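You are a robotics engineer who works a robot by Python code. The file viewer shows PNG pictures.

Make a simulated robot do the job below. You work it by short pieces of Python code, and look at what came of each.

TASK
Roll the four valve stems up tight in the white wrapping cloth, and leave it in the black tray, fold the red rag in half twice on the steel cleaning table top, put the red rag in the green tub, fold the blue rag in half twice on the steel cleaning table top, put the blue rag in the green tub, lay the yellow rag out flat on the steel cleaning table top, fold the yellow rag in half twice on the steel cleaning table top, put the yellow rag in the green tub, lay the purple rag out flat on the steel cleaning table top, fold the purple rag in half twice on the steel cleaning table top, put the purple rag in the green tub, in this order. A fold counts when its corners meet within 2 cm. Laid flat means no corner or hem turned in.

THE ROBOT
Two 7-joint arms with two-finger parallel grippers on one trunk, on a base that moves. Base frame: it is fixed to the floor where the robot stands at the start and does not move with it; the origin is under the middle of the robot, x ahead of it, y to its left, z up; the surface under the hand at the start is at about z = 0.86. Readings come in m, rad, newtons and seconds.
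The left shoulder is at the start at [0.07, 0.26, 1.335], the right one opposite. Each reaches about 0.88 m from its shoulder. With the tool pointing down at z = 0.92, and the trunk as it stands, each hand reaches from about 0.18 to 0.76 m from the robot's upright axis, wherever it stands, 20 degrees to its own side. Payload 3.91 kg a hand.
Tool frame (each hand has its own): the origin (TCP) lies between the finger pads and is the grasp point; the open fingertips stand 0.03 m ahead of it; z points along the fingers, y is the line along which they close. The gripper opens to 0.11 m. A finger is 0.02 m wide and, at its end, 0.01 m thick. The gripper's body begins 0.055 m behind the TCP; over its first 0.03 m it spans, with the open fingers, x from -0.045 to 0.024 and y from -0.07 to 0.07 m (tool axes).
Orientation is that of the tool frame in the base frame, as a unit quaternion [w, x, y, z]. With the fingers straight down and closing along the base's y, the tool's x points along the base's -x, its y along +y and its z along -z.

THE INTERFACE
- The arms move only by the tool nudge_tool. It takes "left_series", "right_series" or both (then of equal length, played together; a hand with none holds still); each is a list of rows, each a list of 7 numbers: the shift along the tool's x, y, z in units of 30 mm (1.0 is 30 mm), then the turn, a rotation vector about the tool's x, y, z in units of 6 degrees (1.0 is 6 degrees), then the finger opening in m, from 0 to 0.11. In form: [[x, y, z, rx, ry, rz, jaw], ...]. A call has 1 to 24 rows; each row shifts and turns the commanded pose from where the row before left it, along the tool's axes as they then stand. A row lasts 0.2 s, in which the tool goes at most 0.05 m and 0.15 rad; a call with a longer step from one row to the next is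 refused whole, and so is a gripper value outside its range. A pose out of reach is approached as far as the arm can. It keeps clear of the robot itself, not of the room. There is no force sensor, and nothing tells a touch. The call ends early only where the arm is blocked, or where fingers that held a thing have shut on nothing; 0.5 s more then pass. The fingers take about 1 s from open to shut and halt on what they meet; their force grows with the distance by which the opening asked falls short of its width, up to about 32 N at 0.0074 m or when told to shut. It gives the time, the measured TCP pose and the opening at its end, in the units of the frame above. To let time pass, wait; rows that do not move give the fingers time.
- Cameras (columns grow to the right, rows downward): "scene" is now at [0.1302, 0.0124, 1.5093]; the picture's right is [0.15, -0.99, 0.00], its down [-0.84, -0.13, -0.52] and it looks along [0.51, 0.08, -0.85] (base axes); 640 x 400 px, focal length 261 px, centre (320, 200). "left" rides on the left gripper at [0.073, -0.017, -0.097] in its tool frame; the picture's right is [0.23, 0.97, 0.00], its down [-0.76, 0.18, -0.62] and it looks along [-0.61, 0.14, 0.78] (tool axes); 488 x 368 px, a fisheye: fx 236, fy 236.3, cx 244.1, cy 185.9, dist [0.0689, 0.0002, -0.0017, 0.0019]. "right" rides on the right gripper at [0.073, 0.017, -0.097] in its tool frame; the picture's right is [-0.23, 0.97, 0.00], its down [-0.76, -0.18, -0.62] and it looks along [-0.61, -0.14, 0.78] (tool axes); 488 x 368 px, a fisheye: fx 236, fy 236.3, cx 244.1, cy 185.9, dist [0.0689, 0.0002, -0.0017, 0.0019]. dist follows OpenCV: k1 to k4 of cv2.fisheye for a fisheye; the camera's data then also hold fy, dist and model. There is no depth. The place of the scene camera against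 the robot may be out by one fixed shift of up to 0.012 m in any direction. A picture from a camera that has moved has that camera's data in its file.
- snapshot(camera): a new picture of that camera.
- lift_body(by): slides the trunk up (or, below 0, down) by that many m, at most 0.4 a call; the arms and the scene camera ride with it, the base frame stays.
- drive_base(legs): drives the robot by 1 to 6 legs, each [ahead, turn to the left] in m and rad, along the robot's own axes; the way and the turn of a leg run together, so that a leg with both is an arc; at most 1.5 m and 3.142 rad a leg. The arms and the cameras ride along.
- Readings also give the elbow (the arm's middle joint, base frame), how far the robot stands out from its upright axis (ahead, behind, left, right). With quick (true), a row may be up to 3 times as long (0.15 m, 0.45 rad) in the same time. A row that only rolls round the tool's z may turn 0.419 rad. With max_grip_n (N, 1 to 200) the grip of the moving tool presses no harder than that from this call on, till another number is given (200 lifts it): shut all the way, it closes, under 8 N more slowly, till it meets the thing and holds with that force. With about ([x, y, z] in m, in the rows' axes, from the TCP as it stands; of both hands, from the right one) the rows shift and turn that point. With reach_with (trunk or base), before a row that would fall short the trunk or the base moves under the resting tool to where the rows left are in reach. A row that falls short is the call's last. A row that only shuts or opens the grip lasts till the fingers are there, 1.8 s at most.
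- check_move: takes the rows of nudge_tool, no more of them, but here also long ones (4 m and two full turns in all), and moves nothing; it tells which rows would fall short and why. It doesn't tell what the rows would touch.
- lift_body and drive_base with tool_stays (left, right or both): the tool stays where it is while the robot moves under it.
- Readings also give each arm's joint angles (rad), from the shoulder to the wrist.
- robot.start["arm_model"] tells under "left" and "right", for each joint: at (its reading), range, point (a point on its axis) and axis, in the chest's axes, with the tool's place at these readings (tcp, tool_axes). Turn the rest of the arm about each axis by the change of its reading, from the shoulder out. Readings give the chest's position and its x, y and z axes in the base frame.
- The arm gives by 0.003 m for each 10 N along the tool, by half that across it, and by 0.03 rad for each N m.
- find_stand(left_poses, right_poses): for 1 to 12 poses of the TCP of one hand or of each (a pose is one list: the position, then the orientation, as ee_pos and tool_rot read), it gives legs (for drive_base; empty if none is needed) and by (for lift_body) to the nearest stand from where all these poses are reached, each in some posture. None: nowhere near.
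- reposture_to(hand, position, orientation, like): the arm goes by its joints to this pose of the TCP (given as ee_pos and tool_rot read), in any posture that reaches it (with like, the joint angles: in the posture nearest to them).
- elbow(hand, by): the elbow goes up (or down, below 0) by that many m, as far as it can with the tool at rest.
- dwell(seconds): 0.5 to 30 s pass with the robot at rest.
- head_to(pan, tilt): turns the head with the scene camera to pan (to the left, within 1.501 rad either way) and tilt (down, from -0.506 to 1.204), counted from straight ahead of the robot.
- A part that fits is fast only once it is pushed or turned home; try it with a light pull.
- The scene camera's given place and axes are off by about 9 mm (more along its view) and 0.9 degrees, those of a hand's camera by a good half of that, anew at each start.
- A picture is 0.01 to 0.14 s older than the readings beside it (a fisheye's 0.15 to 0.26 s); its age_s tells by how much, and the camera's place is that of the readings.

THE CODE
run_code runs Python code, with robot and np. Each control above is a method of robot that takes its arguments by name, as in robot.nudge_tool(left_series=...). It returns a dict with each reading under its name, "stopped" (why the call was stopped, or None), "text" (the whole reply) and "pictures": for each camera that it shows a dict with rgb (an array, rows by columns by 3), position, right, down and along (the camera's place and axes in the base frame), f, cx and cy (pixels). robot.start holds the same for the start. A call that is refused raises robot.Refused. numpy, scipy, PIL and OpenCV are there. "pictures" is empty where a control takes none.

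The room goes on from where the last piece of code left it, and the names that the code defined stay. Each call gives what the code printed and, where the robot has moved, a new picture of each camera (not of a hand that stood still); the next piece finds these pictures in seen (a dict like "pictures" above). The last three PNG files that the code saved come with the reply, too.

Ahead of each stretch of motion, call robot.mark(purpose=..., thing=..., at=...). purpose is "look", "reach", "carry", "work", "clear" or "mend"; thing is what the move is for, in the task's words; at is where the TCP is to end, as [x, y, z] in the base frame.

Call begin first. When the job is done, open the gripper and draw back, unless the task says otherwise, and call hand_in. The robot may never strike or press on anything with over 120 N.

Request:
begin()

```text
The code runs in /workdir/runs/start0.
time: 0.0
left_ee_pos: [0.4513, 0.3819, 1.176]
left_tool_rot: [0.0, 0.0, 1.0, 0.0]
left_finger_gap: 0.1102
left_joint angles: [-0.705, 2.349, 0.614, 2.07, -1.07, 0.374, 2.66]
left_elbow: [0.27, 0.517, 1.531]
right_ee_pos: [0.4162, -0.4516, 1.2475]
right_tool_rot: [0.0, 0.0, 1.0, 0.0]
right_finger_gap: 0.1102
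right_joint angles: [-0.372, 2.285, 0.396, 2.032, -1.176, 0.545, 2.423]
right_elbow: [0.19, -0.538, 1.564]
trunk travel left (down, up): [-0.845, 0.095]
robot x, y, heading: [-0.0025, 0.0006, -0.0]
stands out: [0.5, 0.28, 0.6, 0.62]
chest position: [0.0002, -0.0, 1.335]
chest axes: [[1.0, 0.0, -0.0001], [0.0, 1.0, 0.0], [0.0001, 0.0, 1.0]]
head pan, tilt: [0.154, 1.025]
at 0 s; pictures: scene, right, left
```

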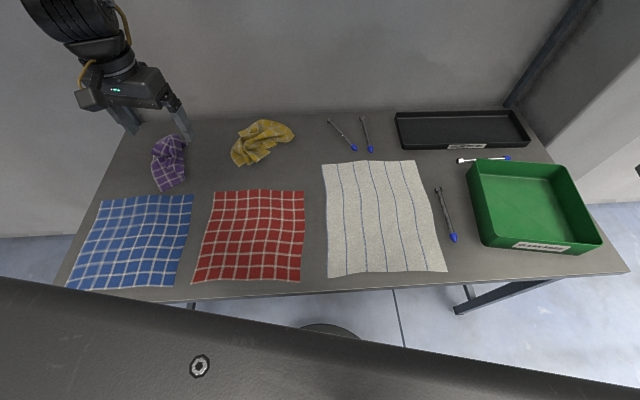

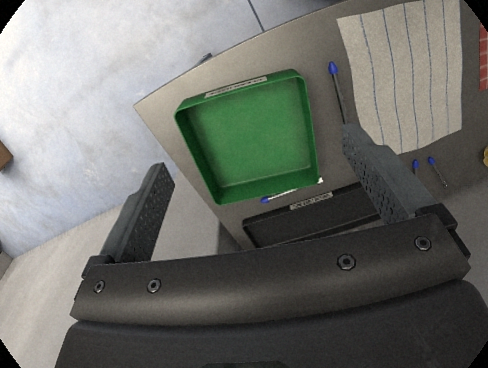

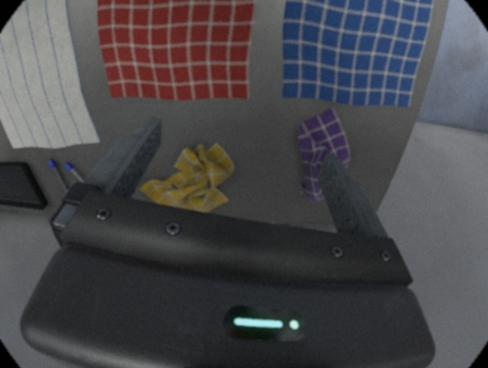

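```python
import cv2, json
from PIL import Image
s=robot.start
print(s.keys())
for k,v in s.items():
    if k not in('pictures','text'): print(k, v)
for c,p in s['pictures'].items():
    print(c,{k:v for k,v in p.items() if k!='rgb'})
im=s['pictures']['scene']['rgb']
Image.fromarray(im).resize((1920,1200),Image.LANCZOS).save('scene0.png')
import os; print(os.getcwd())
```

```text
dict_keys(['stopped', 'text', 'time', 'left_ee_pos', 'left_tool_rot', 'left_finger_gap', 'left_joint angles', 'left_elbow', 'right_ee_pos', 'right_tool_rot', 'right_finger_gap', 'right_joint angles', 'right_elbow', 'trunk travel left (down, up)', 'robot x, y, heading', 'stands out', 'chest position', 'chest axes', 'head pan, tilt', 'pictures', 'arm_model'])
stopped None
time 0.0
left_ee_pos [0.4513, 0.3819, 1.176]
left_tool_rot [0.0, 0.0, 1.0, 0.0]
left_finger_gap 0.1102
left_joint angles [-0.705, 2.349, 0.614, 2.07, -1.07, 0.374, 2.66]
left_elbow [0.27, 0.517, 1.531]
right_ee_pos [0.4162, -0.4516, 1.2475]
right_tool_rot [0.0, 0.0, 1.0, 0.0]
right_finger_gap 0.1102
right_joint angles [-0.372, 2.285, 0.396, 2.032, -1.176, 0.545, 2.423]
right_elbow [0.19, -0.538, 1.564]
trunk travel left (down, up) [-0.845, 0.095]
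robot x, y, heading [-0.0025, 0.0006, -0.0]
stands out [0.5, 0.28, 0.6, 0.62]
chest position [0.0002, -0.0, 1.335]
chest axes [[1.0, 0.0, -0.0001], [0.0, 1.0, 0.0], [0.0001, 0.0, 1.0]]
head pan, tilt [0.154, 1.025]
arm_model {'left': {'at': [-0.70546, 2.34939, 0.61436, 2.06961, -1.06954, 0.37367, 2.66058], 'range': [[-1.15192, 2.96706], [-0.40143, 2.56563], [-2.56563, 2.56563], [0.03491, 2.51327], [-1.46608, 1.46608], [-2.00713, 2.00713], [-3.00197, 3.00197]], 'point': [[0.0698, 0.1878, 0.0001], [0.0698, 0.2602, 0.0001], [0.1215, 0.341, 0.0608], [0.2697, 0.517, 0.1957], [0.4257, 0.3688, 0.1033], [0.4508, 0.3819, 0.0312], [0.4509, 0.3819, -0.0238]], 'axis': [[0.0, -1.0, 0.0], [0.7613, 0.0, -0.6483], [-0.4554, -0.7119, -0.5347], [0.0617, 0.5739, -0.8166], [-0.8248, -0.4314, -0.3655], [-0.4633, 0.8862, -0.0006], [-0.0008, 0.0003, 1.0]], 'slides': [False, False, False, False, False, False, False], 'tcp': [0.451, 0.3819, -0.1588], 'tool_axes': [[-1.0, -0.0008, -0.0008], [-0.0008, 1.0, -0.0003], [0.0008, -0.0003, -1.0]]}, 'right': {'at': [-0.37158, 2.28481, 0.39654, 2.03226, -1.17705, 0.54524, 2.42182], 'range': [[-1.15192, 2.96706], [-0.40143, 2.56563], [-2.56563, 2.56563], [0.03491, 2.51327], [-1.46608, 1.46608], [-2.00713, 2.00713], [-3.00197, 3.00197]], 'point': [[0.0698, -0.1878, 0.0001], [0.0698, -0.2601, 0.0001], [0.0968, -0.3459, 0.0694], [0.1897, -0.5382, 0.229], [0.3857, -0.4251, 0.169], [0.4159, -0.4516, 0.1027], [0.4159, -0.4516, 0.0477]], 'axis': [[0.0, -1.0, 0.0], [-0.9318, 0.0, 0.363], [0.2377, -0.7557, 0.6102], [-0.1068, 0.6041, 0.7897], [0.6427, -0.5641, 0.5184], [0.6596, 0.7516, 0.0], [-0.0001, 0.0002, -1.0]], 'slides': [False, False, False, False, False, False, False], 'tcp': [0.4159, -0.4516, -0.0873], 'tool_axes': [[-1.0, 0.0006, 0.0001], [0.0006, 1.0, 0.0002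], [-0.0001, 0.0002, -1.0]]}}
scene {'position': array([0.1302, 0.0124, 1.5093]), 'right': array([ 0.153 , -0.9882,  0.    ]), 'down': array([-0.8444, -0.1307, -0.5195]), 'along': array([ 0.5134,  0.0795, -0.8545]), 'f': 260.7, 'cx': 320.0, 'cy': 200.0, 'age_s': 0.055}
right {'position': array([ 0.3422, -0.4353,  1.3445]), 'right': array([0.2286, 0.9735, 0.0015]), 'down': array([ 0.761 , -0.1797,  0.6234]), 'along': array([ 0.6071, -0.1414, -0.7819]), 'f': 236.0, 'cx': 244.1, 'cy': 185.9, 'fy': 236.3, 'dist': array([ 0.0689,  0.0002, -0.0017,  0.0019]), 'model': 'fisheye', 'age_s': 0.186}
left {'position': array([0.3777, 0.3648, 1.2738]), 'right': array([-2.273e-01,  9.739e-01,  7.000e-04]), 'down': array([0.761 , 0.1771, 0.6241]), 'along': array([ 0.6077,  0.1424, -0.7813]), 'f': 236.0, 'cx': 244.1, 'cy': 185.9, 'fy': 236.3, 'dist': array([ 0.0689,  0.0002, -0.0017,  0.0019]), 'model': 'fisheye', 'age_s': 0.224}
/workdir/runs/start0
at 0 s; pictures: scene0.png
```

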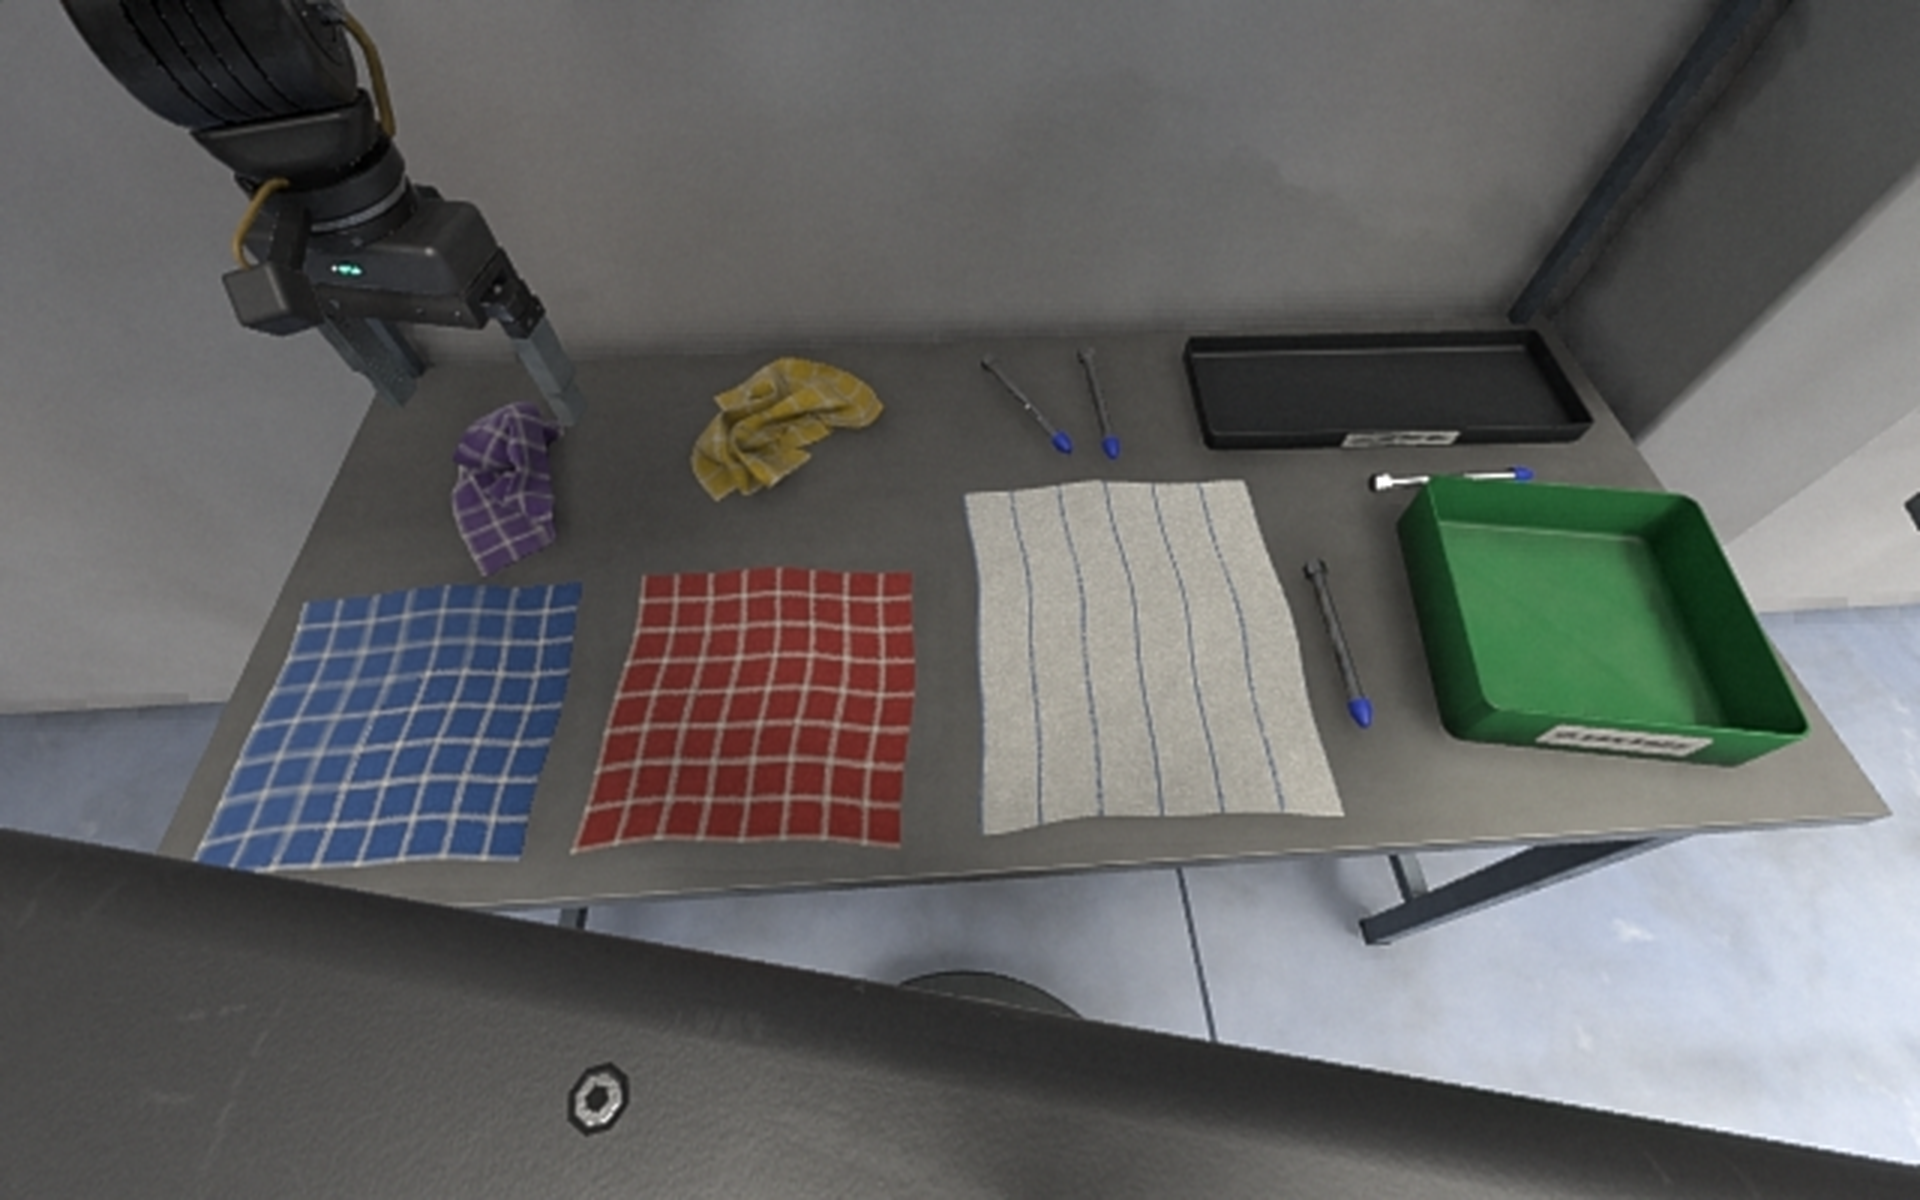

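```python
from scipy.spatial.transform import Rotation as Rot, Slerp
def cam_R(p): return np.stack([p['right'],p['down'],p['along']],1)
def proj(p,P):
    P=np.asarray(P,float); sh=P.shape[:-1]
    X=(P.reshape(-1,3)-p['position'])@cam_R(p)
    if p.get('model')=='fisheye':
        r=np.hypot(X[:,0],X[:,1]); th=np.arctan2(r,X[:,2]); k=p['dist']
        td=th*(1+k[0]*th**2+k[1]*th**4+k[2]*th**6+k[3]*th**8)
        s=td/np.maximum(r,1e-9)
        uv=np.stack([p['f']*X[:,0]*s+p['cx'],p['fy']*X[:,1]*s+p['cy']],1)
    else:
        z=np.where(X[:,2]>1e-3,X[:,2],1e-9)
        uv=np.stack([p['f']*X[:,0]/z+p['cx'],p['f']*X[:,1]/z+p['cy']],1)
    return uv.reshape(sh+(2,))
def ray(p,u,v):
    if p.get('model')=='fisheye':
        a=(u-p['cx'])/p['f']; b=(v-p['cy'])/p['fy']; td=np.hypot(a,b); th=td; k=p['dist']
        for i in range(30): th=td/(1+k[0]*th**2+k[1]*th**4+k[2]*th**6+k[3]*th**8)
        d=np.array([np.sin(th)*a/max(td,1e-9),np.sin(th)*b/max(td,1e-9),np.cos(th)])
    else:
        d=np.array([(u-p['cx'])/p['f'],(v-p['cy'])/p['f'],1.]); d/=np.linalg.norm(d)
    return cam_R(p)@d
ZT=0.86
def hit(p,u,v,z=None):
    z=ZT if z is None else z
    d=ray(p,u,v); return p['position']+d*(z-p['position'][2])/d[2]
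def tri(obs):
    A=np.zeros((3,3));b=np.zeros(3)
    for p,u,v in obs:
        d=ray(p,u,v);M=np.eye(3)-np.outer(d,d);A+=M;b+=M@p['position']
    X=np.linalg.solve(A,b)
    return X,[np.round(np.linalg.norm(np.cross(X-p['position'],ray(p,u,v))),4) for p,u,v in obs]
def top(p,xr=(0.15,0.9),yr=(-0.8,0.8),res=0.001,z=None,name=None,grid=0.05,pts=None,gain=1.0):
    z=ZT if z is None else z
    xs=np.arange(xr[1],xr[0],-res); ys=np.arange(yr[1],yr[0],-res)
    X,Y=np.meshgrid(xs,ys,indexing='ij')
    uv=proj(p,np.stack([X,Y,np.full_like(X,z)],-1)).astype(np.float32)
    im=cv2.remap(np.ascontiguousarray(p['rgb']),uv[...,0],uv[...,1],cv2.INTER_CUBIC)
    if gain!=1: im=np.clip(im*gain,0,255).astype(np.uint8)
    if grid:
        ov=im.copy()
        for x in np.arange(np.ceil(xr[0]/grid)*grid,xr[1],grid):
            r=int(round((xr[1]-x)/res)); cv2.line(ov,(0,r),(im.shape[1],r),(0,255,255),1)
        for y in np.arange(np.ceil(yr[0]/grid)*grid,yr[1],grid):
            c=int(round((yr[1]-y)/res)); cv2.line(ov,(c,0),(c,im.shape[0]),(0,255,255),1)
        im=cv2.addWeighted(ov,0.25,im,0.75,0)
        for x in np.arange(np.ceil(xr[0]/grid)*grid,xr[1],grid):
            r=int(round((xr[1]-x)/res)); cv2.putText(im,'%.2f'%x,(2,r+4),0,0.42,(255,255,0),1)
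        for y in np.arange(np.ceil(yr[0]/grid)*grid,yr[1],grid):
            c=int(round((yr[1]-y)/res)); cv2.putText(im,'%.2f'%y,(c-18,12),0,0.42,(255,255,0),1)
    if pts is not None:
        for q in pts: cv2.circle(im,(int(round((yr[1]-q[1])/res)),int(round((xr[1]-q[0])/res))),4,(255,0,255),1)
    if name: Image.fromarray(im).save(name)
    return im
def crop(p,u0,v0,u1,v1,s=6,name='crop.png',gain=1.0,step=10):
    im=np.ascontiguousarray(p['rgb'][v0:v1,u0:u1])
    im=cv2.resize(im,None,fx=s,fy=s,interpolation=cv2.INTER_CUBIC)
    if gain!=1: im=np.clip(im*gain,0,255).astype(np.uint8)
    for u in range((u0//step+1)*step,u1,step):
        c=int((u-u0+.5)*s); cv2.line(im,(c,0),(c,6),(255,255,0),1); cv2.putText(im,str(u),(c-12,18),0,0.35,(255,255,0),1)
    for v in range((v0//step+1)*step,v1,step):
        c=int((v-v0+.5)*s); cv2.line(im,(0,c),(6,c),(255,255,0),1); cv2.putText(im,str(v),(8,c+4),0,0.35,(255,255,0),1)
    if name: Image.fromarray(im).save(name)
    return im
P0=s['pictures']
top(P0['scene'],name='t_scene.png');top(P0['right'],name='t_right.png');top(P0['left'],name='t_left.png')
```

```text
at 0 s; pictures: t_scene.png, t_right.png, t_left.png
```

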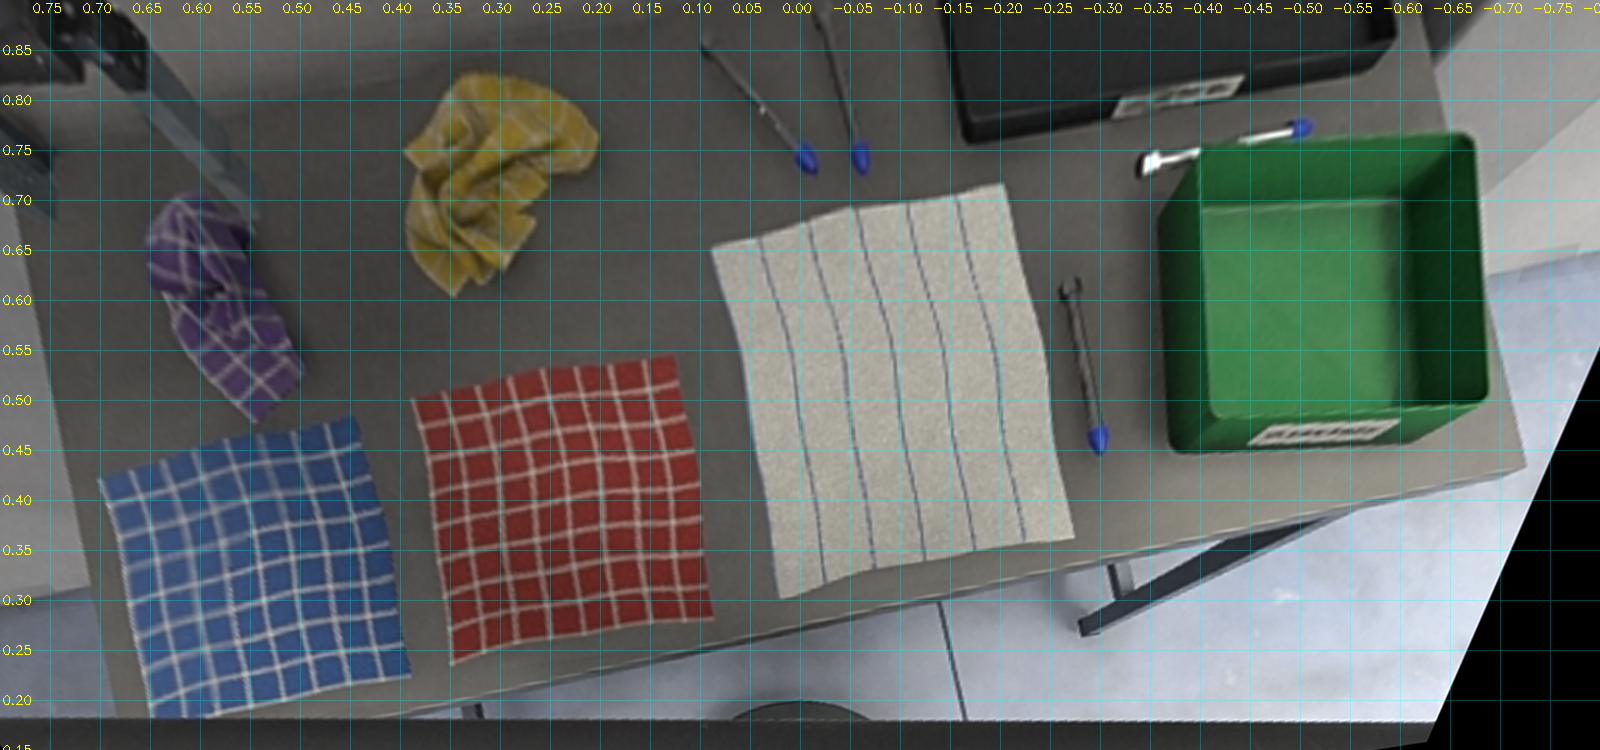

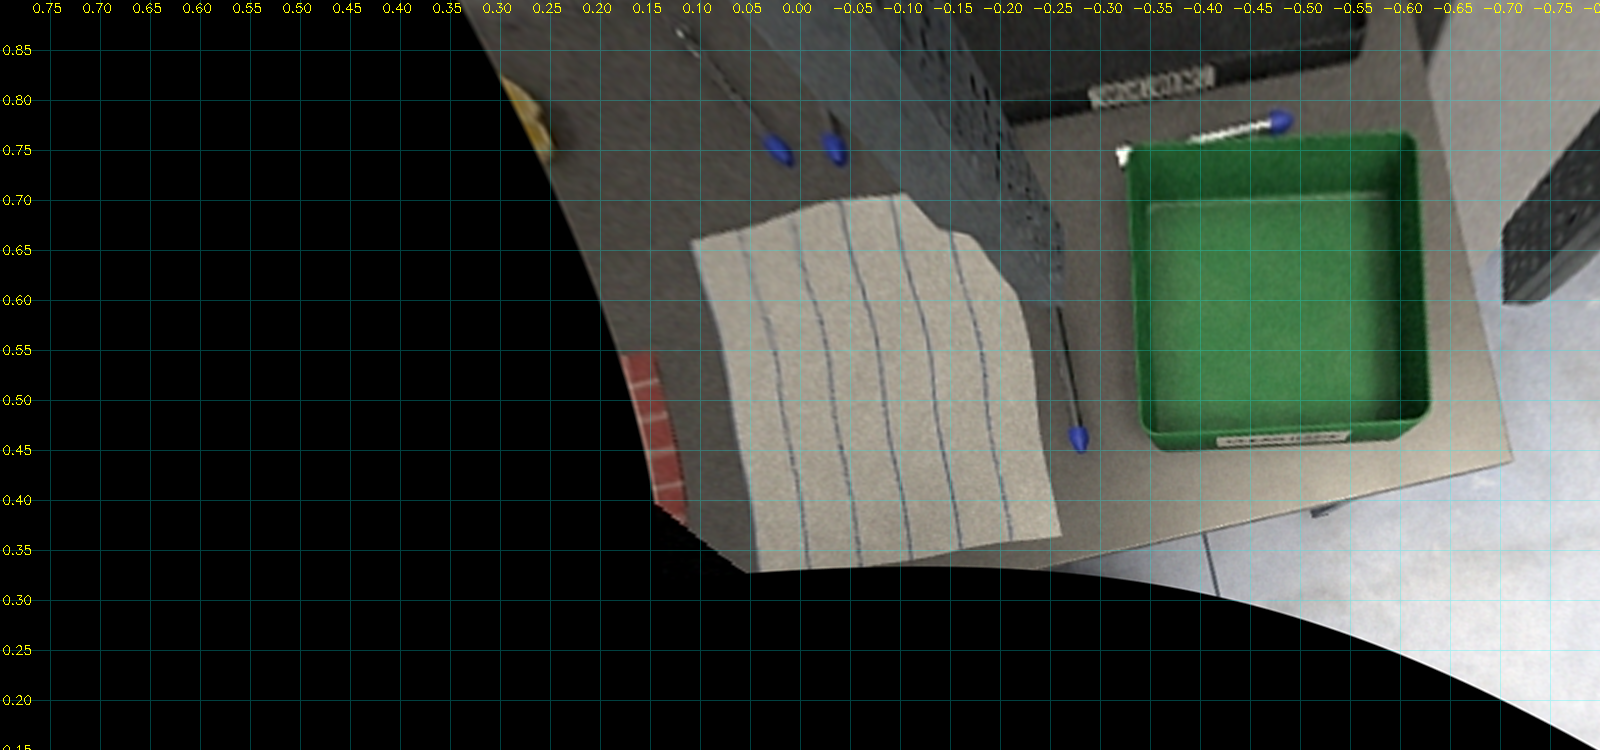

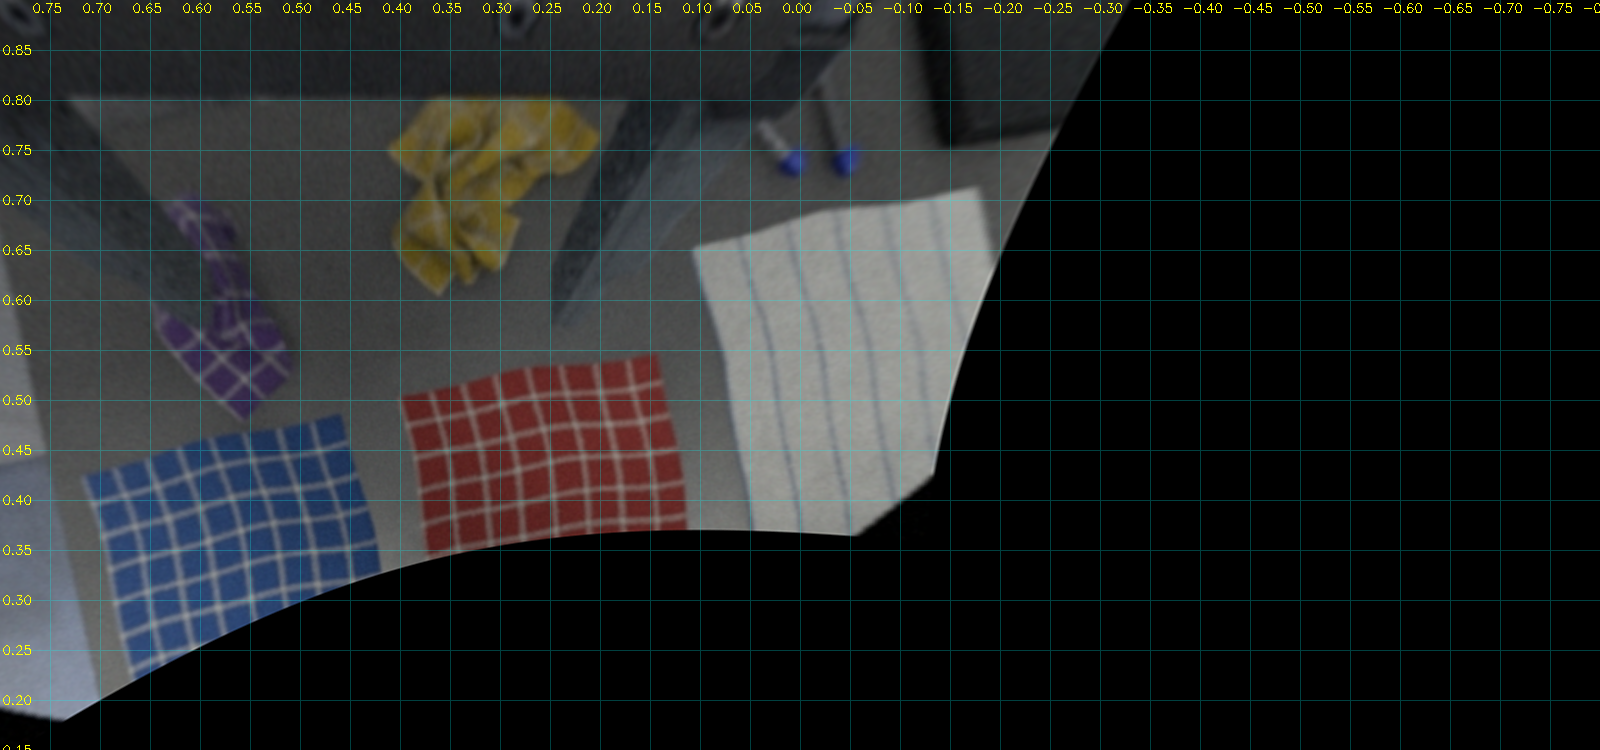

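```python
import time,datetime
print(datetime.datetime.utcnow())
def snap(cam,n=1):
    ps=[robot.snapshot(camera=cam) for i in range(n)]
    p=dict(ps[-1]['pictures'][cam])
    p['rgb']=np.mean([q['pictures'][cam]['rgb'].astype(float) for q in ps],0).round().astype(np.uint8)
    p['rd']={k:v for k,v in ps[-1].items() if k not in('pictures','text')}
    return p
t=time.time()
S0=snap('scene',3);R0=snap('right',3);L0=snap('left',3)
print(time.time()-t,S0['rd']['time'])
crop(S0,315,105,535,255,7,'c1.png',1.3)
crop(S0,140,110,305,200,9,'c2.png',1.3)
crop(R0,240,0,488,230,5,'c3.png',1.3)
```

```text
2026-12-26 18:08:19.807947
Traceback (most recent call last):
  File "code3", line 12, in <module>
    print(time.time()-t,S0['rd']['time'])
                        ~~~~~~~~^^^^^^^^
KeyError: 'time'
at 0 s; pictures: none, as the robot has not moved
```

```python
print(S0['rd'])
crop(S0,315,105,535,255,7,'c1.png',1.3)
crop(S0,140,110,305,200,9,'c2.png',1.3)
crop(R0,240,0,488,230,5,'c3.png',1.3)
```

```text
{'stopped': None, 'taken': ''}
at 0 s; pictures: c1.png, c2.png, c3.png
```

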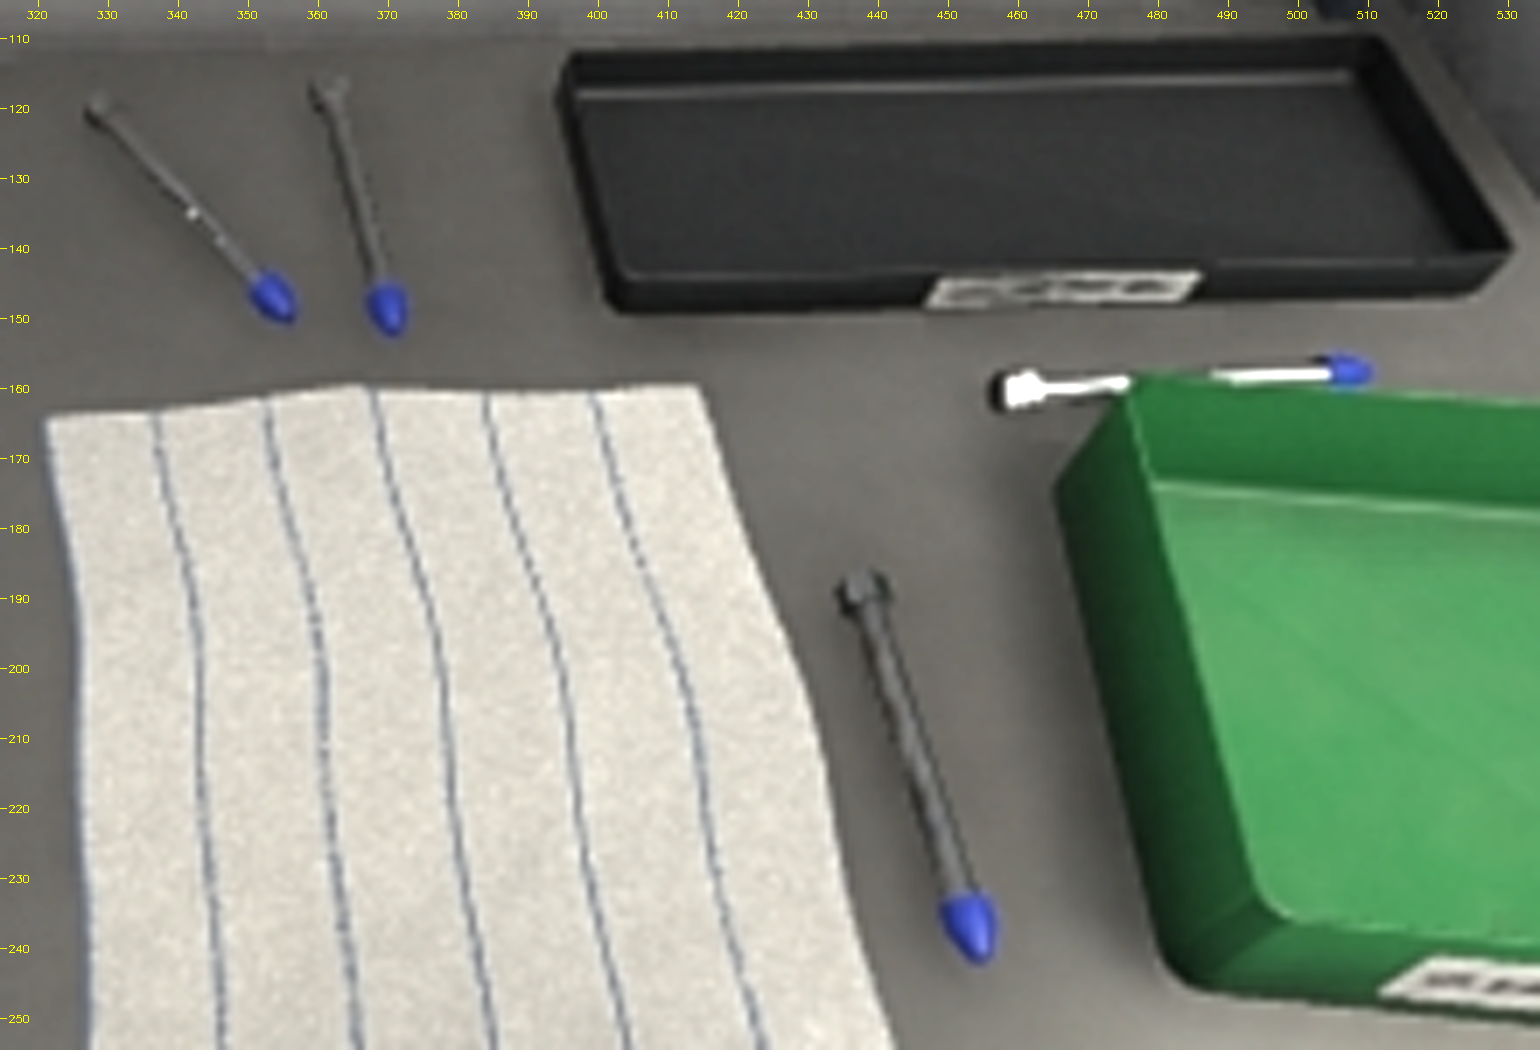

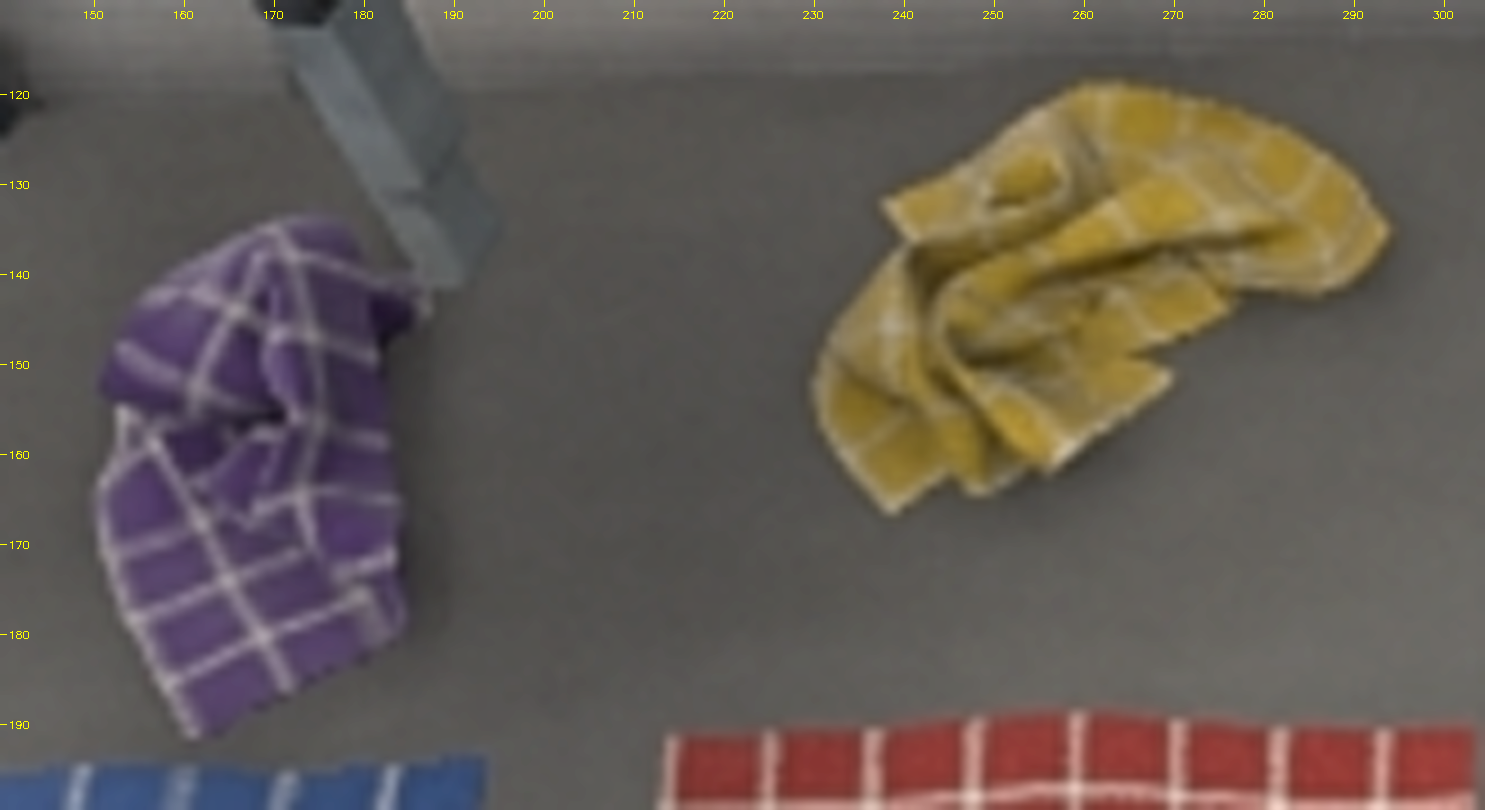

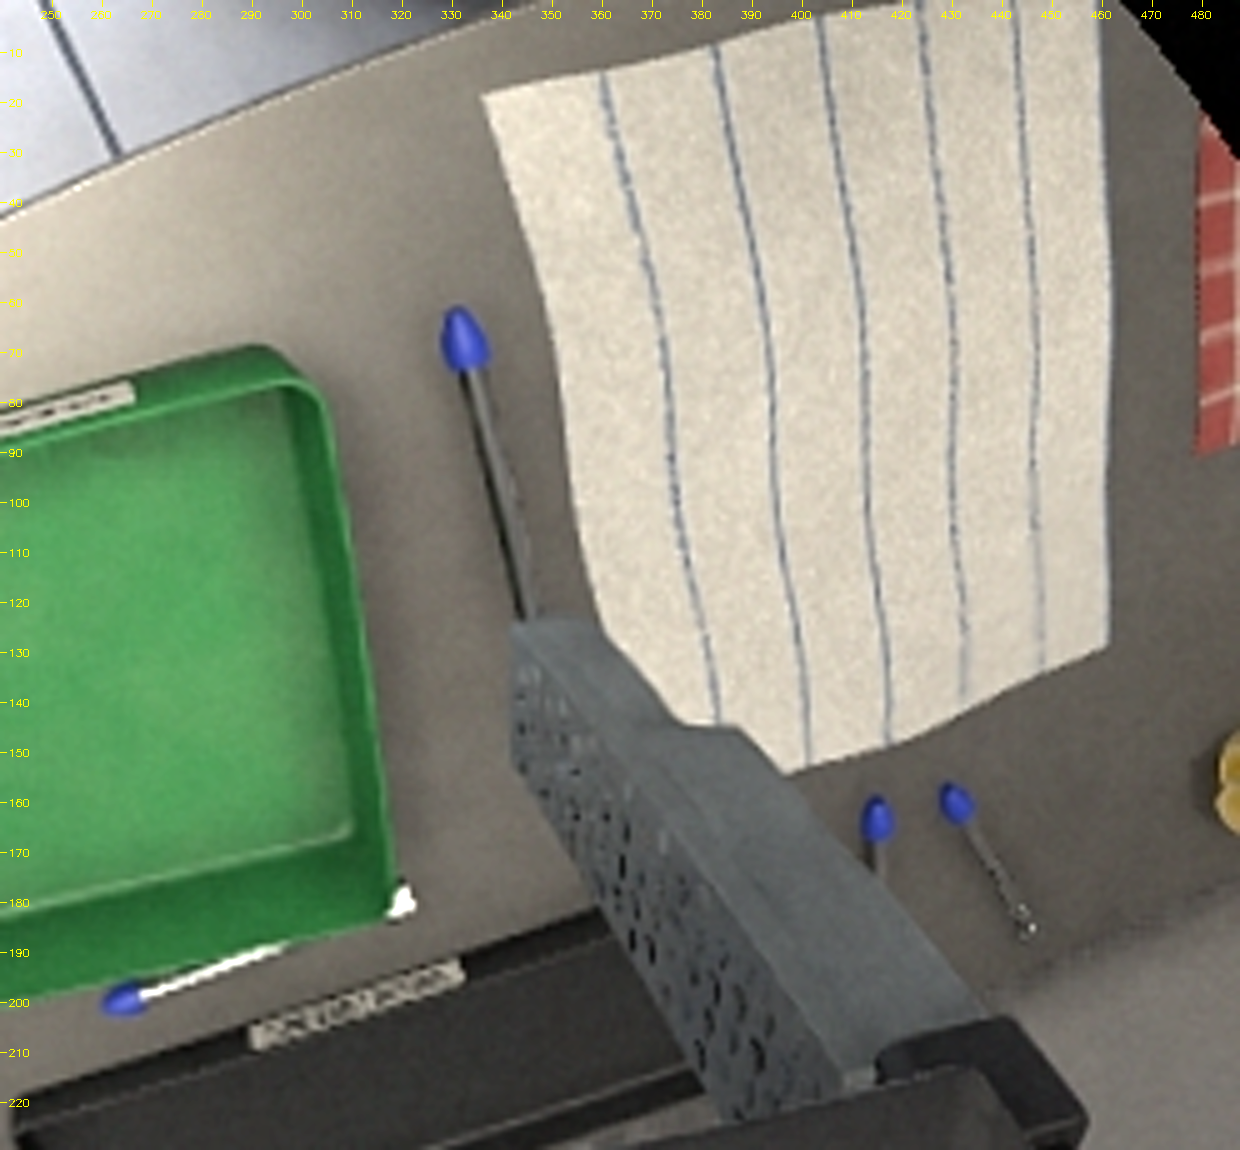

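```python
from scipy.optimize import least_squares
CAL={'scene':np.zeros(6),'left':np.zeros(6),'right':np.zeros(6)}
def cal(p,cam,c=None):
    c=CAL[cam] if c is None else c
    q=dict(p); raw=p.get('raw',p); q['raw']={k:raw[k] for k in('position','right','down','along')}
    R=cam_R(q['raw']); q['position']=q['raw']['position']+R@c[:3]
    R2=R@Rot.from_rotvec(c[3:]).as_matrix(); q['right'],q['down'],q['along']=R2.T; q['cam']=cam
    return q
def patch(p,c,h,res=0.001,z=None):
    return top(p,(c[0]-h,c[0]+h),(c[1]-h,c[1]+h),res,z,grid=0)
def gray(im):
    g=im.astype(np.float32).mean(2); return cv2.GaussianBlur(g,(0,0),1.2)
def match(pa,pb,c,h=0.022,sr=0.012,guess=(0,0),z=None,res=0.0005):
    # feature at table point c as seen in pa -> where it lies in pb
    z=ZT if z is None else z
    cb=(c[0]+guess[0],c[1]+guess[1])
    A=gray(patch(pa,c,h,res,z));B=gray(patch(pb,cb,h+sr,res,z))
    r=cv2.matchTemplate(B,A,cv2.TM_CCOEFF_NORMED); _,mx,_,(j,i)=cv2.minMaxLoc(r)
    d=np.array([sr-i*res,sr-j*res])
    return np.array([cb[0]+d[0],cb[1]+d[1],z]),mx
obs=[] # (picA,uvA,picB,uvB)
S0=cal(S0,'scene');R0=cal(R0,'right');L0=cal(L0,'left')
def addm(pa,pb,cs,guess,thr=0.85,**k):
    for c in cs:
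        q,mx=match(pa,pb,c,guess=guess,**k)
        print(pa['cam'],pb['cam'],np.round(c,3),np.round(q[:2]-np.array(c[:2]),4),round(mx,2))
        if mx>thr: obs.append((pa,proj(pa,[c[0],c[1],ZT]),pb,proj(pb,q)))
addm(S0,L0,[(0.652,0.088),(0.715,-0.203),(0.543,0.125),(0.502,0.388),(0.484,0.443),(0.421,0.70),(0.44,0.23),(0.40,0.14),(0.42,0.35),(0.38,0.55),(0.33,0.64),(0.485,0.545),(0.692,-0.057)],(0,0.018))
addm(S0,R0,[(0.652,0.088),(0.362,-0.273),(0.543,0.125),(0.692,-0.057),(0.35,-0.175),(0.434,-0.725),(0.666,0.038)],(0.003,0.018))
addm(L0,R0,[(0.652,0.106),(0.546,0.143),(0.693,-0.04)],(0.003,0.0))
```

```text
scene left [0.652 0.088] [-0.0005  0.0185] 0.99
scene left [ 0.715 -0.203] [-0.004   0.0265] 0.98
scene left [0.543 0.125] [0.001  0.0165] 0.94
scene left [0.502 0.388] [0.001 0.014] 0.74
scene left [0.484 0.443] [0.002 0.015] 0.81
scene left [0.421 0.7  ] [0.0005 0.017 ] 0.8
scene left [0.44 0.23] [0.002 0.015] 0.97
scene left [0.4  0.14] [0.0025 0.0155] 0.97
scene left [0.42 0.35] [0.002  0.0135] 0.97
scene left [0.38 0.55] [0.002 0.014] 0.97
scene left [0.33 0.64] [0.0015 0.0145] 0.97
scene left [0.485 0.545] [0.002  0.0155] 0.81
scene left [ 0.692 -0.057] [-0.002   0.0215] 0.99
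scene right [0.652 0.088] [0.0065 0.0195] 0.99
scene right [ 0.362 -0.273] [0.0025 0.013 ] 0.99
scene right [0.543 0.125] [0.0145 0.006 ] 0.25
scene right [ 0.692 -0.057] [0.0075 0.0165] 0.99
scene right [ 0.35  -0.175] [0.0025 0.0135] 0.85
scene right [ 0.434 -0.725] [0.0065 0.011 ] 0.25
scene right [0.666 0.038] [0.0065 0.0195] 0.99
left right [0.652 0.106] [0.007 0.001] 0.99
left right [0.546 0.143] [ 0.015 -0.012] 0.27
left right [ 0.693 -0.04 ] [ 0.0095 -0.0045] 0.99
at 0 s; pictures: none, as the robot has not moved
```

```python
SIG={'scene':np.array([.008,.008,.01,.011,.011,.011]),'left':np.array([.003,.003,.004,.006,.006,.006]),'right':np.array([.003,.003,.004,.006,.006,.006])}
extra=[] # (pic,uv,P3d,sigma_px)
def bundle(zprior=(0.86,0.004),verbose=True):
    global ZT
    names=['scene','left','right']
    def res(x):
        C={n:x[6*i:6*i+6] for i,n in enumerate(names)}; z=x[18]; r=[]; cache={}
        def cc(p):
            if id(p) not in cache: cache[id(p)]=cal(p,p['cam'],C[p['cam']])
            return cache[id(p)]
        for pa,ua,pb,ub in obs:
            r+=list((hit(cc(pa),*ua,z+0.001)-hit(cc(pb),*ub,z+0.001))[:2]/0.001)
        for p,uv,X,sg in extra: r+=list((proj(cc(p),X)-uv)/sg)
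        for n in names: r+=list(C[n]/SIG[n])
        r.append((z-zprior[0])/zprior[1]); return np.array(r)
    x0=np.concatenate([CAL[n] for n in names]+[[ZT]])
    o=least_squares(res,x0,x_scale=0.005,loss='soft_l1',f_scale=1.5)
    for i,n in enumerate(names): CAL[n]=o.x[6*i:6*i+6]
    ZT=o.x[18]
    if verbose:
        sd=np.sqrt(np.diag(np.linalg.inv(o.jac.T@o.jac)))
        for i,n in enumerate(names): print(n,np.round(CAL[n],4),'sd',np.round(sd[6*i:6*i+6],4))
        print('ZT',ZT,sd[18],'rms',np.sqrt(np.mean(o.fun[:2*len(obs)]**2)),'max',np.abs(o.fun[:2*len(obs)]).max())
bundle()
S0=cal(S0,'scene');R0=cal(R0,'right');L0=cal(L0,'left')
# arm model
AM=s['arm_model']
def fk(hand,q,full=False):
    m=AM[hand]; R=np.eye(3); t=np.zeros(3); pts=[];axs=[]
    for i in range(7):
        a=np.array(m['axis'][i]);a/=np.linalg.norm(a);p=np.array(m['point'][i])
        pts.append(R@p+t);axs.append(R@a)
        Ri=Rot.from_rotvec(a*(q[i]-m['at'][i])).as_matrix()
        t=R@(p-Ri@p)+t; R=R@Ri
    P=R@np.array(m['tcp'])+t; RR=R@np.array(m['tool_axes']).T
    return (P,RR,np.array(pts),np.array(axs)) if full else (P,RR)
print(fk('left',s['left_joint angles']))
top(S0,(0.15,1.0),name='t_scene.png')
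```

```text
scene [-0.0039 -0.0001  0.0009  0.005  -0.0062 -0.0005] sd [0.0044 0.0044 0.0034 0.0052 0.0057 0.0037]
left [-0.0003  0.0011 -0.0043 -0.0015 -0.007  -0.005 ] sd [0.0028 0.0027 0.0033 0.0048 0.0038 0.0041]
right [-0.0001 -0.0009  0.0034  0.0017 -0.0043 -0.0011] sd [0.0028 0.0028 0.0035 0.0047 0.0042 0.0038]
ZT 0.8593912758966916 0.003097678950172177 rms 0.27728532808711476 max 0.8667229381126157
(array([ 0.45074601,  0.38207396, -0.15878248]), array([[-1.00000047e+00, -5.14879207e-04,  2.89043206e-04],
       [-5.14691957e-04,  1.00000022e+00, -1.82452265e-04],
       [-2.89189346e-04, -1.81961071e-04, -1.00000031e+00]]))
at 0 s; pictures: t_scene.png
```

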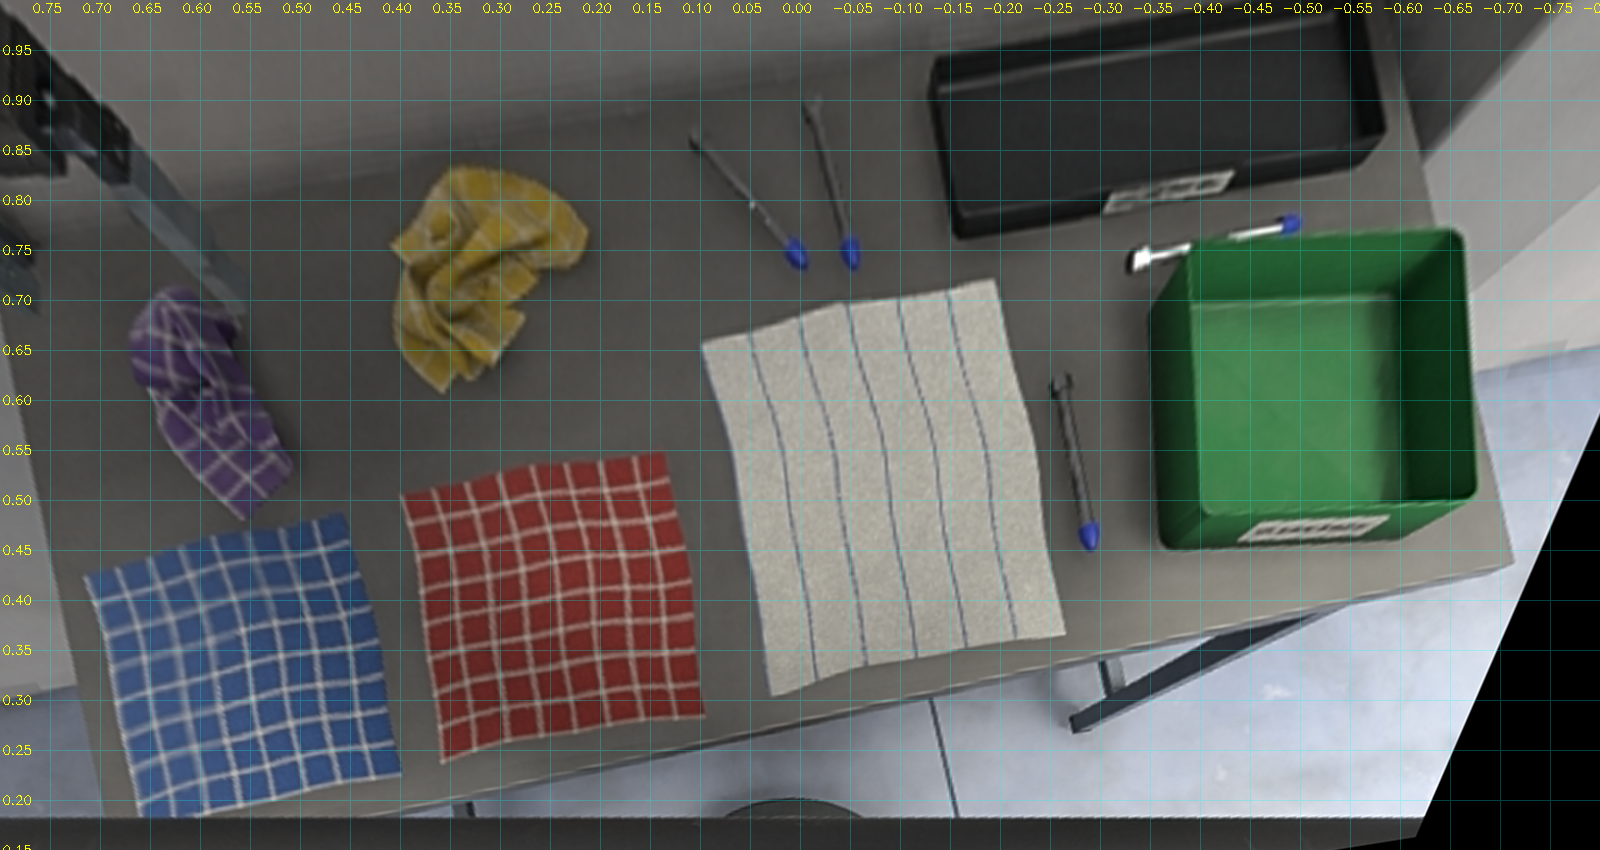

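```python
D=np.pi/180
R_DOWN=np.diag([-1.,1,-1])
def rz(a): return Rot.from_euler('z',a,degrees=True).as_matrix()
def ori(yaw,tilt=0,tdir=0):
    # fingers down with yaw; then the fingers swing by tilt toward the heading tdir
    ax=np.array([np.sin(tdir*D),-np.cos(tdir*D),0])
    return Rot.from_rotvec(ax*tilt*D).as_matrix()@rz(yaw)@R_DOWN
def q2R(q): return Rot.from_quat([q[1],q[2],q[3],q[0]]).as_matrix()
def R2q(R):
    q=Rot.from_matrix(R).as_quat(); return [float(q[3]),float(q[0]),float(q[1]),float(q[2])]
def ik(hand,P,R,chest,head,q0):
    Pc=rz(-head)@(np.array(P)-chest); Rc=rz(-head)@R
    rg=np.array(AM[hand]['range']); q0=np.clip(q0,rg[:,0]+.03,rg[:,1]-.03)
    def f(q):
        p,r=fk(hand,q); return np.concatenate([(p-Pc)*10,Rot.from_matrix(r@Rc.T).as_rotvec()*2,(q-q0)*0.003])
    o=least_squares(f,q0,bounds=(rg[:,0]+.02,rg[:,1]-.02),max_nfev=60)
    return o.x,np.linalg.norm(o.fun[:3])/10,np.linalg.norm(o.fun[3:6])/2
print(ori(0,30,0)[:,2])
# tub and tray heights
print('tub rim corners',tri([(S0,496.5,235.5),(R0,303,79)]),tri([(S0,476.5,158.5),(R0,318.5,182)]))
for n,a,b in [('C cap',(453.3,236.5),(332.3,67.5)),('A cap',(353.5,146.8),(430.5,160.3)),('B cap',(370,148.2),(414.8,163.5)),('D cap',(507.3,157.3),(264,199.5)),('D head',(460.5,160),(320,180))]:
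    print(n,tri([(S0,*a),(R0,*b)]))
for n,a in [('A head',(328.5,120)),('B head',(361.5,118)),('C head',(438,189))]: print(n,hit(S0,*a,ZT+0.01))
print('tray bottom',[hit(S0,*a).round(3) for a in [(403,149),(525,146.5),(397.5,118),(508,115.5)]])
for h in(0.02,0.03,0.04): print(h,[hit(S0,*a,ZT+h).round(3) for a in [(402,143.5),(530.5,140),(396,112.5),(511.5,109.5)]])
qR=np.array(s['right_joint angles']);qL=np.array(s['left_joint angles'])
for dx in(0,0.06,0.10):
  for zc in(1.335,1.25,1.18):
    ch=np.array([dx,0,zc]);out=[]
    for hand,P,R in [('right',(0.755,-0.41,0.892),ori(102)),('right',(0.80,-0.035,0.892),ori(14,15,14)),('left',(0.79,0.05,0.892),ori(-139,0,41)),('right',(0.86,-0.34,0.90),ori(102,20,12)),('left',(0.585,0.0,0.892),ori(-78,-30,12)),('right',(0.61,-0.13,0.892),ori(102,-30,12)),('left',(0.66,0.045,0.892),ori(-78,0,12))]:
        q0=(qR if hand=='right' else qL).copy(); q0[6]-=1.0
        q,e,er=ik(hand,P,R,ch,0,q0); out.append('%.3f/%.2f'%(e,q[3]))
    print(dx,zc,out)
```

```text
[ 0.5        0.        -0.8660254]
tub rim corners (array([ 0.45249237, -0.35961311,  0.92765561]), [np.float64(0.0036), np.float64(0.0036)]) (array([ 0.68667255, -0.34671397,  0.93218078]), [np.float64(0.0002), np.float64(0.0002)])
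C cap (array([ 0.45890465, -0.2848879 ,  0.86950589]), [np.float64(0.001), np.float64(0.001)])
A cap (array([0.73916678, 0.0043168 , 0.86792486]), [np.float64(0.0002), np.float64(0.0002)])
B cap (array([ 0.74031633, -0.04972898,  0.86804908]), [np.float64(0.0004), np.float64(0.0004)])
D cap (array([ 0.7643769 , -0.48175668,  0.8714836 ]), [np.float64(0.0005), np.float64(0.0005)])
D head (array([ 0.72598376, -0.33090723,  0.87782909]), [np.float64(0.0007), np.float64(0.0007)])
A head [0.85131315 0.1034294  0.86939128]
B head [ 0.87928592 -0.0113655   0.86939128]
C head [ 0.6087339  -0.25658026  0.86939128]
tray bottom [array([ 0.762, -0.159,  0.859]), array([ 0.835, -0.559,  0.859]), array([ 0.911, -0.14 ,  0.859]), array([ 0.984, -0.536,  0.859])]
0.02 [array([ 0.766, -0.15 ,  0.879]), array([ 0.846, -0.566,  0.879]), array([ 0.915, -0.13 ,  0.879]), array([ 0.993, -0.538,  0.879])]
0.03 [array([ 0.756, -0.148,  0.889]), array([ 0.835, -0.557,  0.889]), array([ 0.902, -0.128,  0.889]), array([ 0.979, -0.529,  0.889])]
0.04 [array([ 0.746, -0.145,  0.899]), array([ 0.823, -0.548,  0.899]), array([ 0.89 , -0.125,  0.899]), array([ 0.965, -0.521,  0.899])]
0 1.335 ['0.183/1.50', '0.323/1.80', '0.314/1.78', '0.244/1.49', '0.266/1.99', '0.213/1.88', '0.258/1.94']
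0 1.25 ['0.125/1.40', '0.270/1.77', '0.262/1.74', '0.187/1.42', '0.214/1.96', '0.162/1.83', '0.204/1.91']
0 1.18 ['0.088/1.30', '0.233/1.73', '0.226/1.70', '0.146/1.34', '0.178/1.92', '0.130/1.78', '0.166/1.87']
0.06 1.335 ['0.150/1.56', '0.293/1.87', '0.285/1.85', '0.205/1.55', '0.251/2.07', '0.194/1.96', '0.237/2.02']
0.06 1.25 ['0.090/1.46', '0.239/1.84', '0.232/1.81', '0.145/1.48', '0.197/2.05', '0.142/1.92', '0.182/1.99']
0.06 1.18 ['0.054/1.35', '0.200/1.81', '0.195/1.77', '0.103/1.40', '0.160/2.01', '0.110/1.88', '0.144/1.97']
0.1 1.335 ['0.130/1.61', '0.276/1.92', '0.267/1.90', '0.181/1.60', '0.243/2.13', '0.184/2.02', '0.226/2.07']
0.1 1.25 ['0.069/1.51', '0.221/1.89', '0.213/1.86', '0.119/1.52', '0.188/2.11', '0.132/1.99', '0.170/2.06']
0.1 1.18 ['0.035/1.39', '0.181/1.86', '0.176/1.83', '0.077/1.44', '0.151/2.08', '0.100/1.95', '0.133/2.04']
at 0 s; pictures: none, as the robot has not moved
```

```python
q,e,er=ik('right',(0.755,-0.41,0.892),ori(102),np.array([0.06,0,1.25]),0,qR);print(q,e,er)
P,R,pts,axs=fk('right',q,True);print(P,pts.round(3))
rng=np.random.default_rng(0)
def ikm(hand,P,R,chest,head,n=12):
    rg=np.array(AM[hand]['range']);best=None
    for i in range(n):
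        q,e,er=ik(hand,P,R,chest,head,rng.uniform(rg[:,0],rg[:,1]))
        if best is None or e+er*.2<best[1]+best[2]*.2: best=(q,e,er)
    return best
print(ikm('right',(0.755,-0.41,0.892),ori(102),np.array([0.06,0,1.25]),0))
def pose(P,R): return [float(x) for x in P]+R2q(R)
for nm,k in [('D',dict(right_poses=[pose((0.745,-0.41,0.892),ori(102))])),('B',dict(right_poses=[pose((0.80,-0.035,0.892),ori(14))])),('A',dict(left_poses=[pose((0.79,0.05,0.892),ori(-139))])),('tray',dict(right_poses=[pose((0.86,-0.34,0.90),ori(102,20,12))])),('C',dict(right_poses=[pose((0.535,-0.27,0.892),ori(10))]))]:
    r=robot.find_stand(**k);print(nm,r['text'])
```

```text
[-1.13192     2.54563     0.33944861  1.45920084 -0.37462356  0.29827483
  0.74081623] 0.09042372208992244 0.27794143519863374
[ 0.62956764 -0.42336291 -0.29703699] [[ 0.07  -0.188  0.   ]
 [ 0.07  -0.26   0.   ]
 [ 0.155 -0.324  0.04 ]
 [ 0.371 -0.464  0.109]
 [ 0.543 -0.433 -0.047]
 [ 0.58  -0.44  -0.114]
 [ 0.594 -0.435 -0.167]]
(array([ 0.97314225,  0.20338614,  0.16298854,  0.72999649, -0.14872208,
       -1.71856787, -1.89217415]), np.float64(3.229476128256739e-07), np.float64(6.23727035139444e-06))
D legs: [[0.0, -0.464], [0.1677, 0.0], [0.0, 0.464]]
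by: -0.1
B legs: [[0.0, 0.321], [0.2372, 0.0], [0.0, -0.321]]
by: -0.1
A legs: [[0.0, -0.321], [0.2372, 0.0], [0.0, 0.321]]
by: -0.1
tray legs: [[0.225, 0.0]]
by: -0.1
C legs: []
by: 0.0
at 0 s; pictures: scene
```

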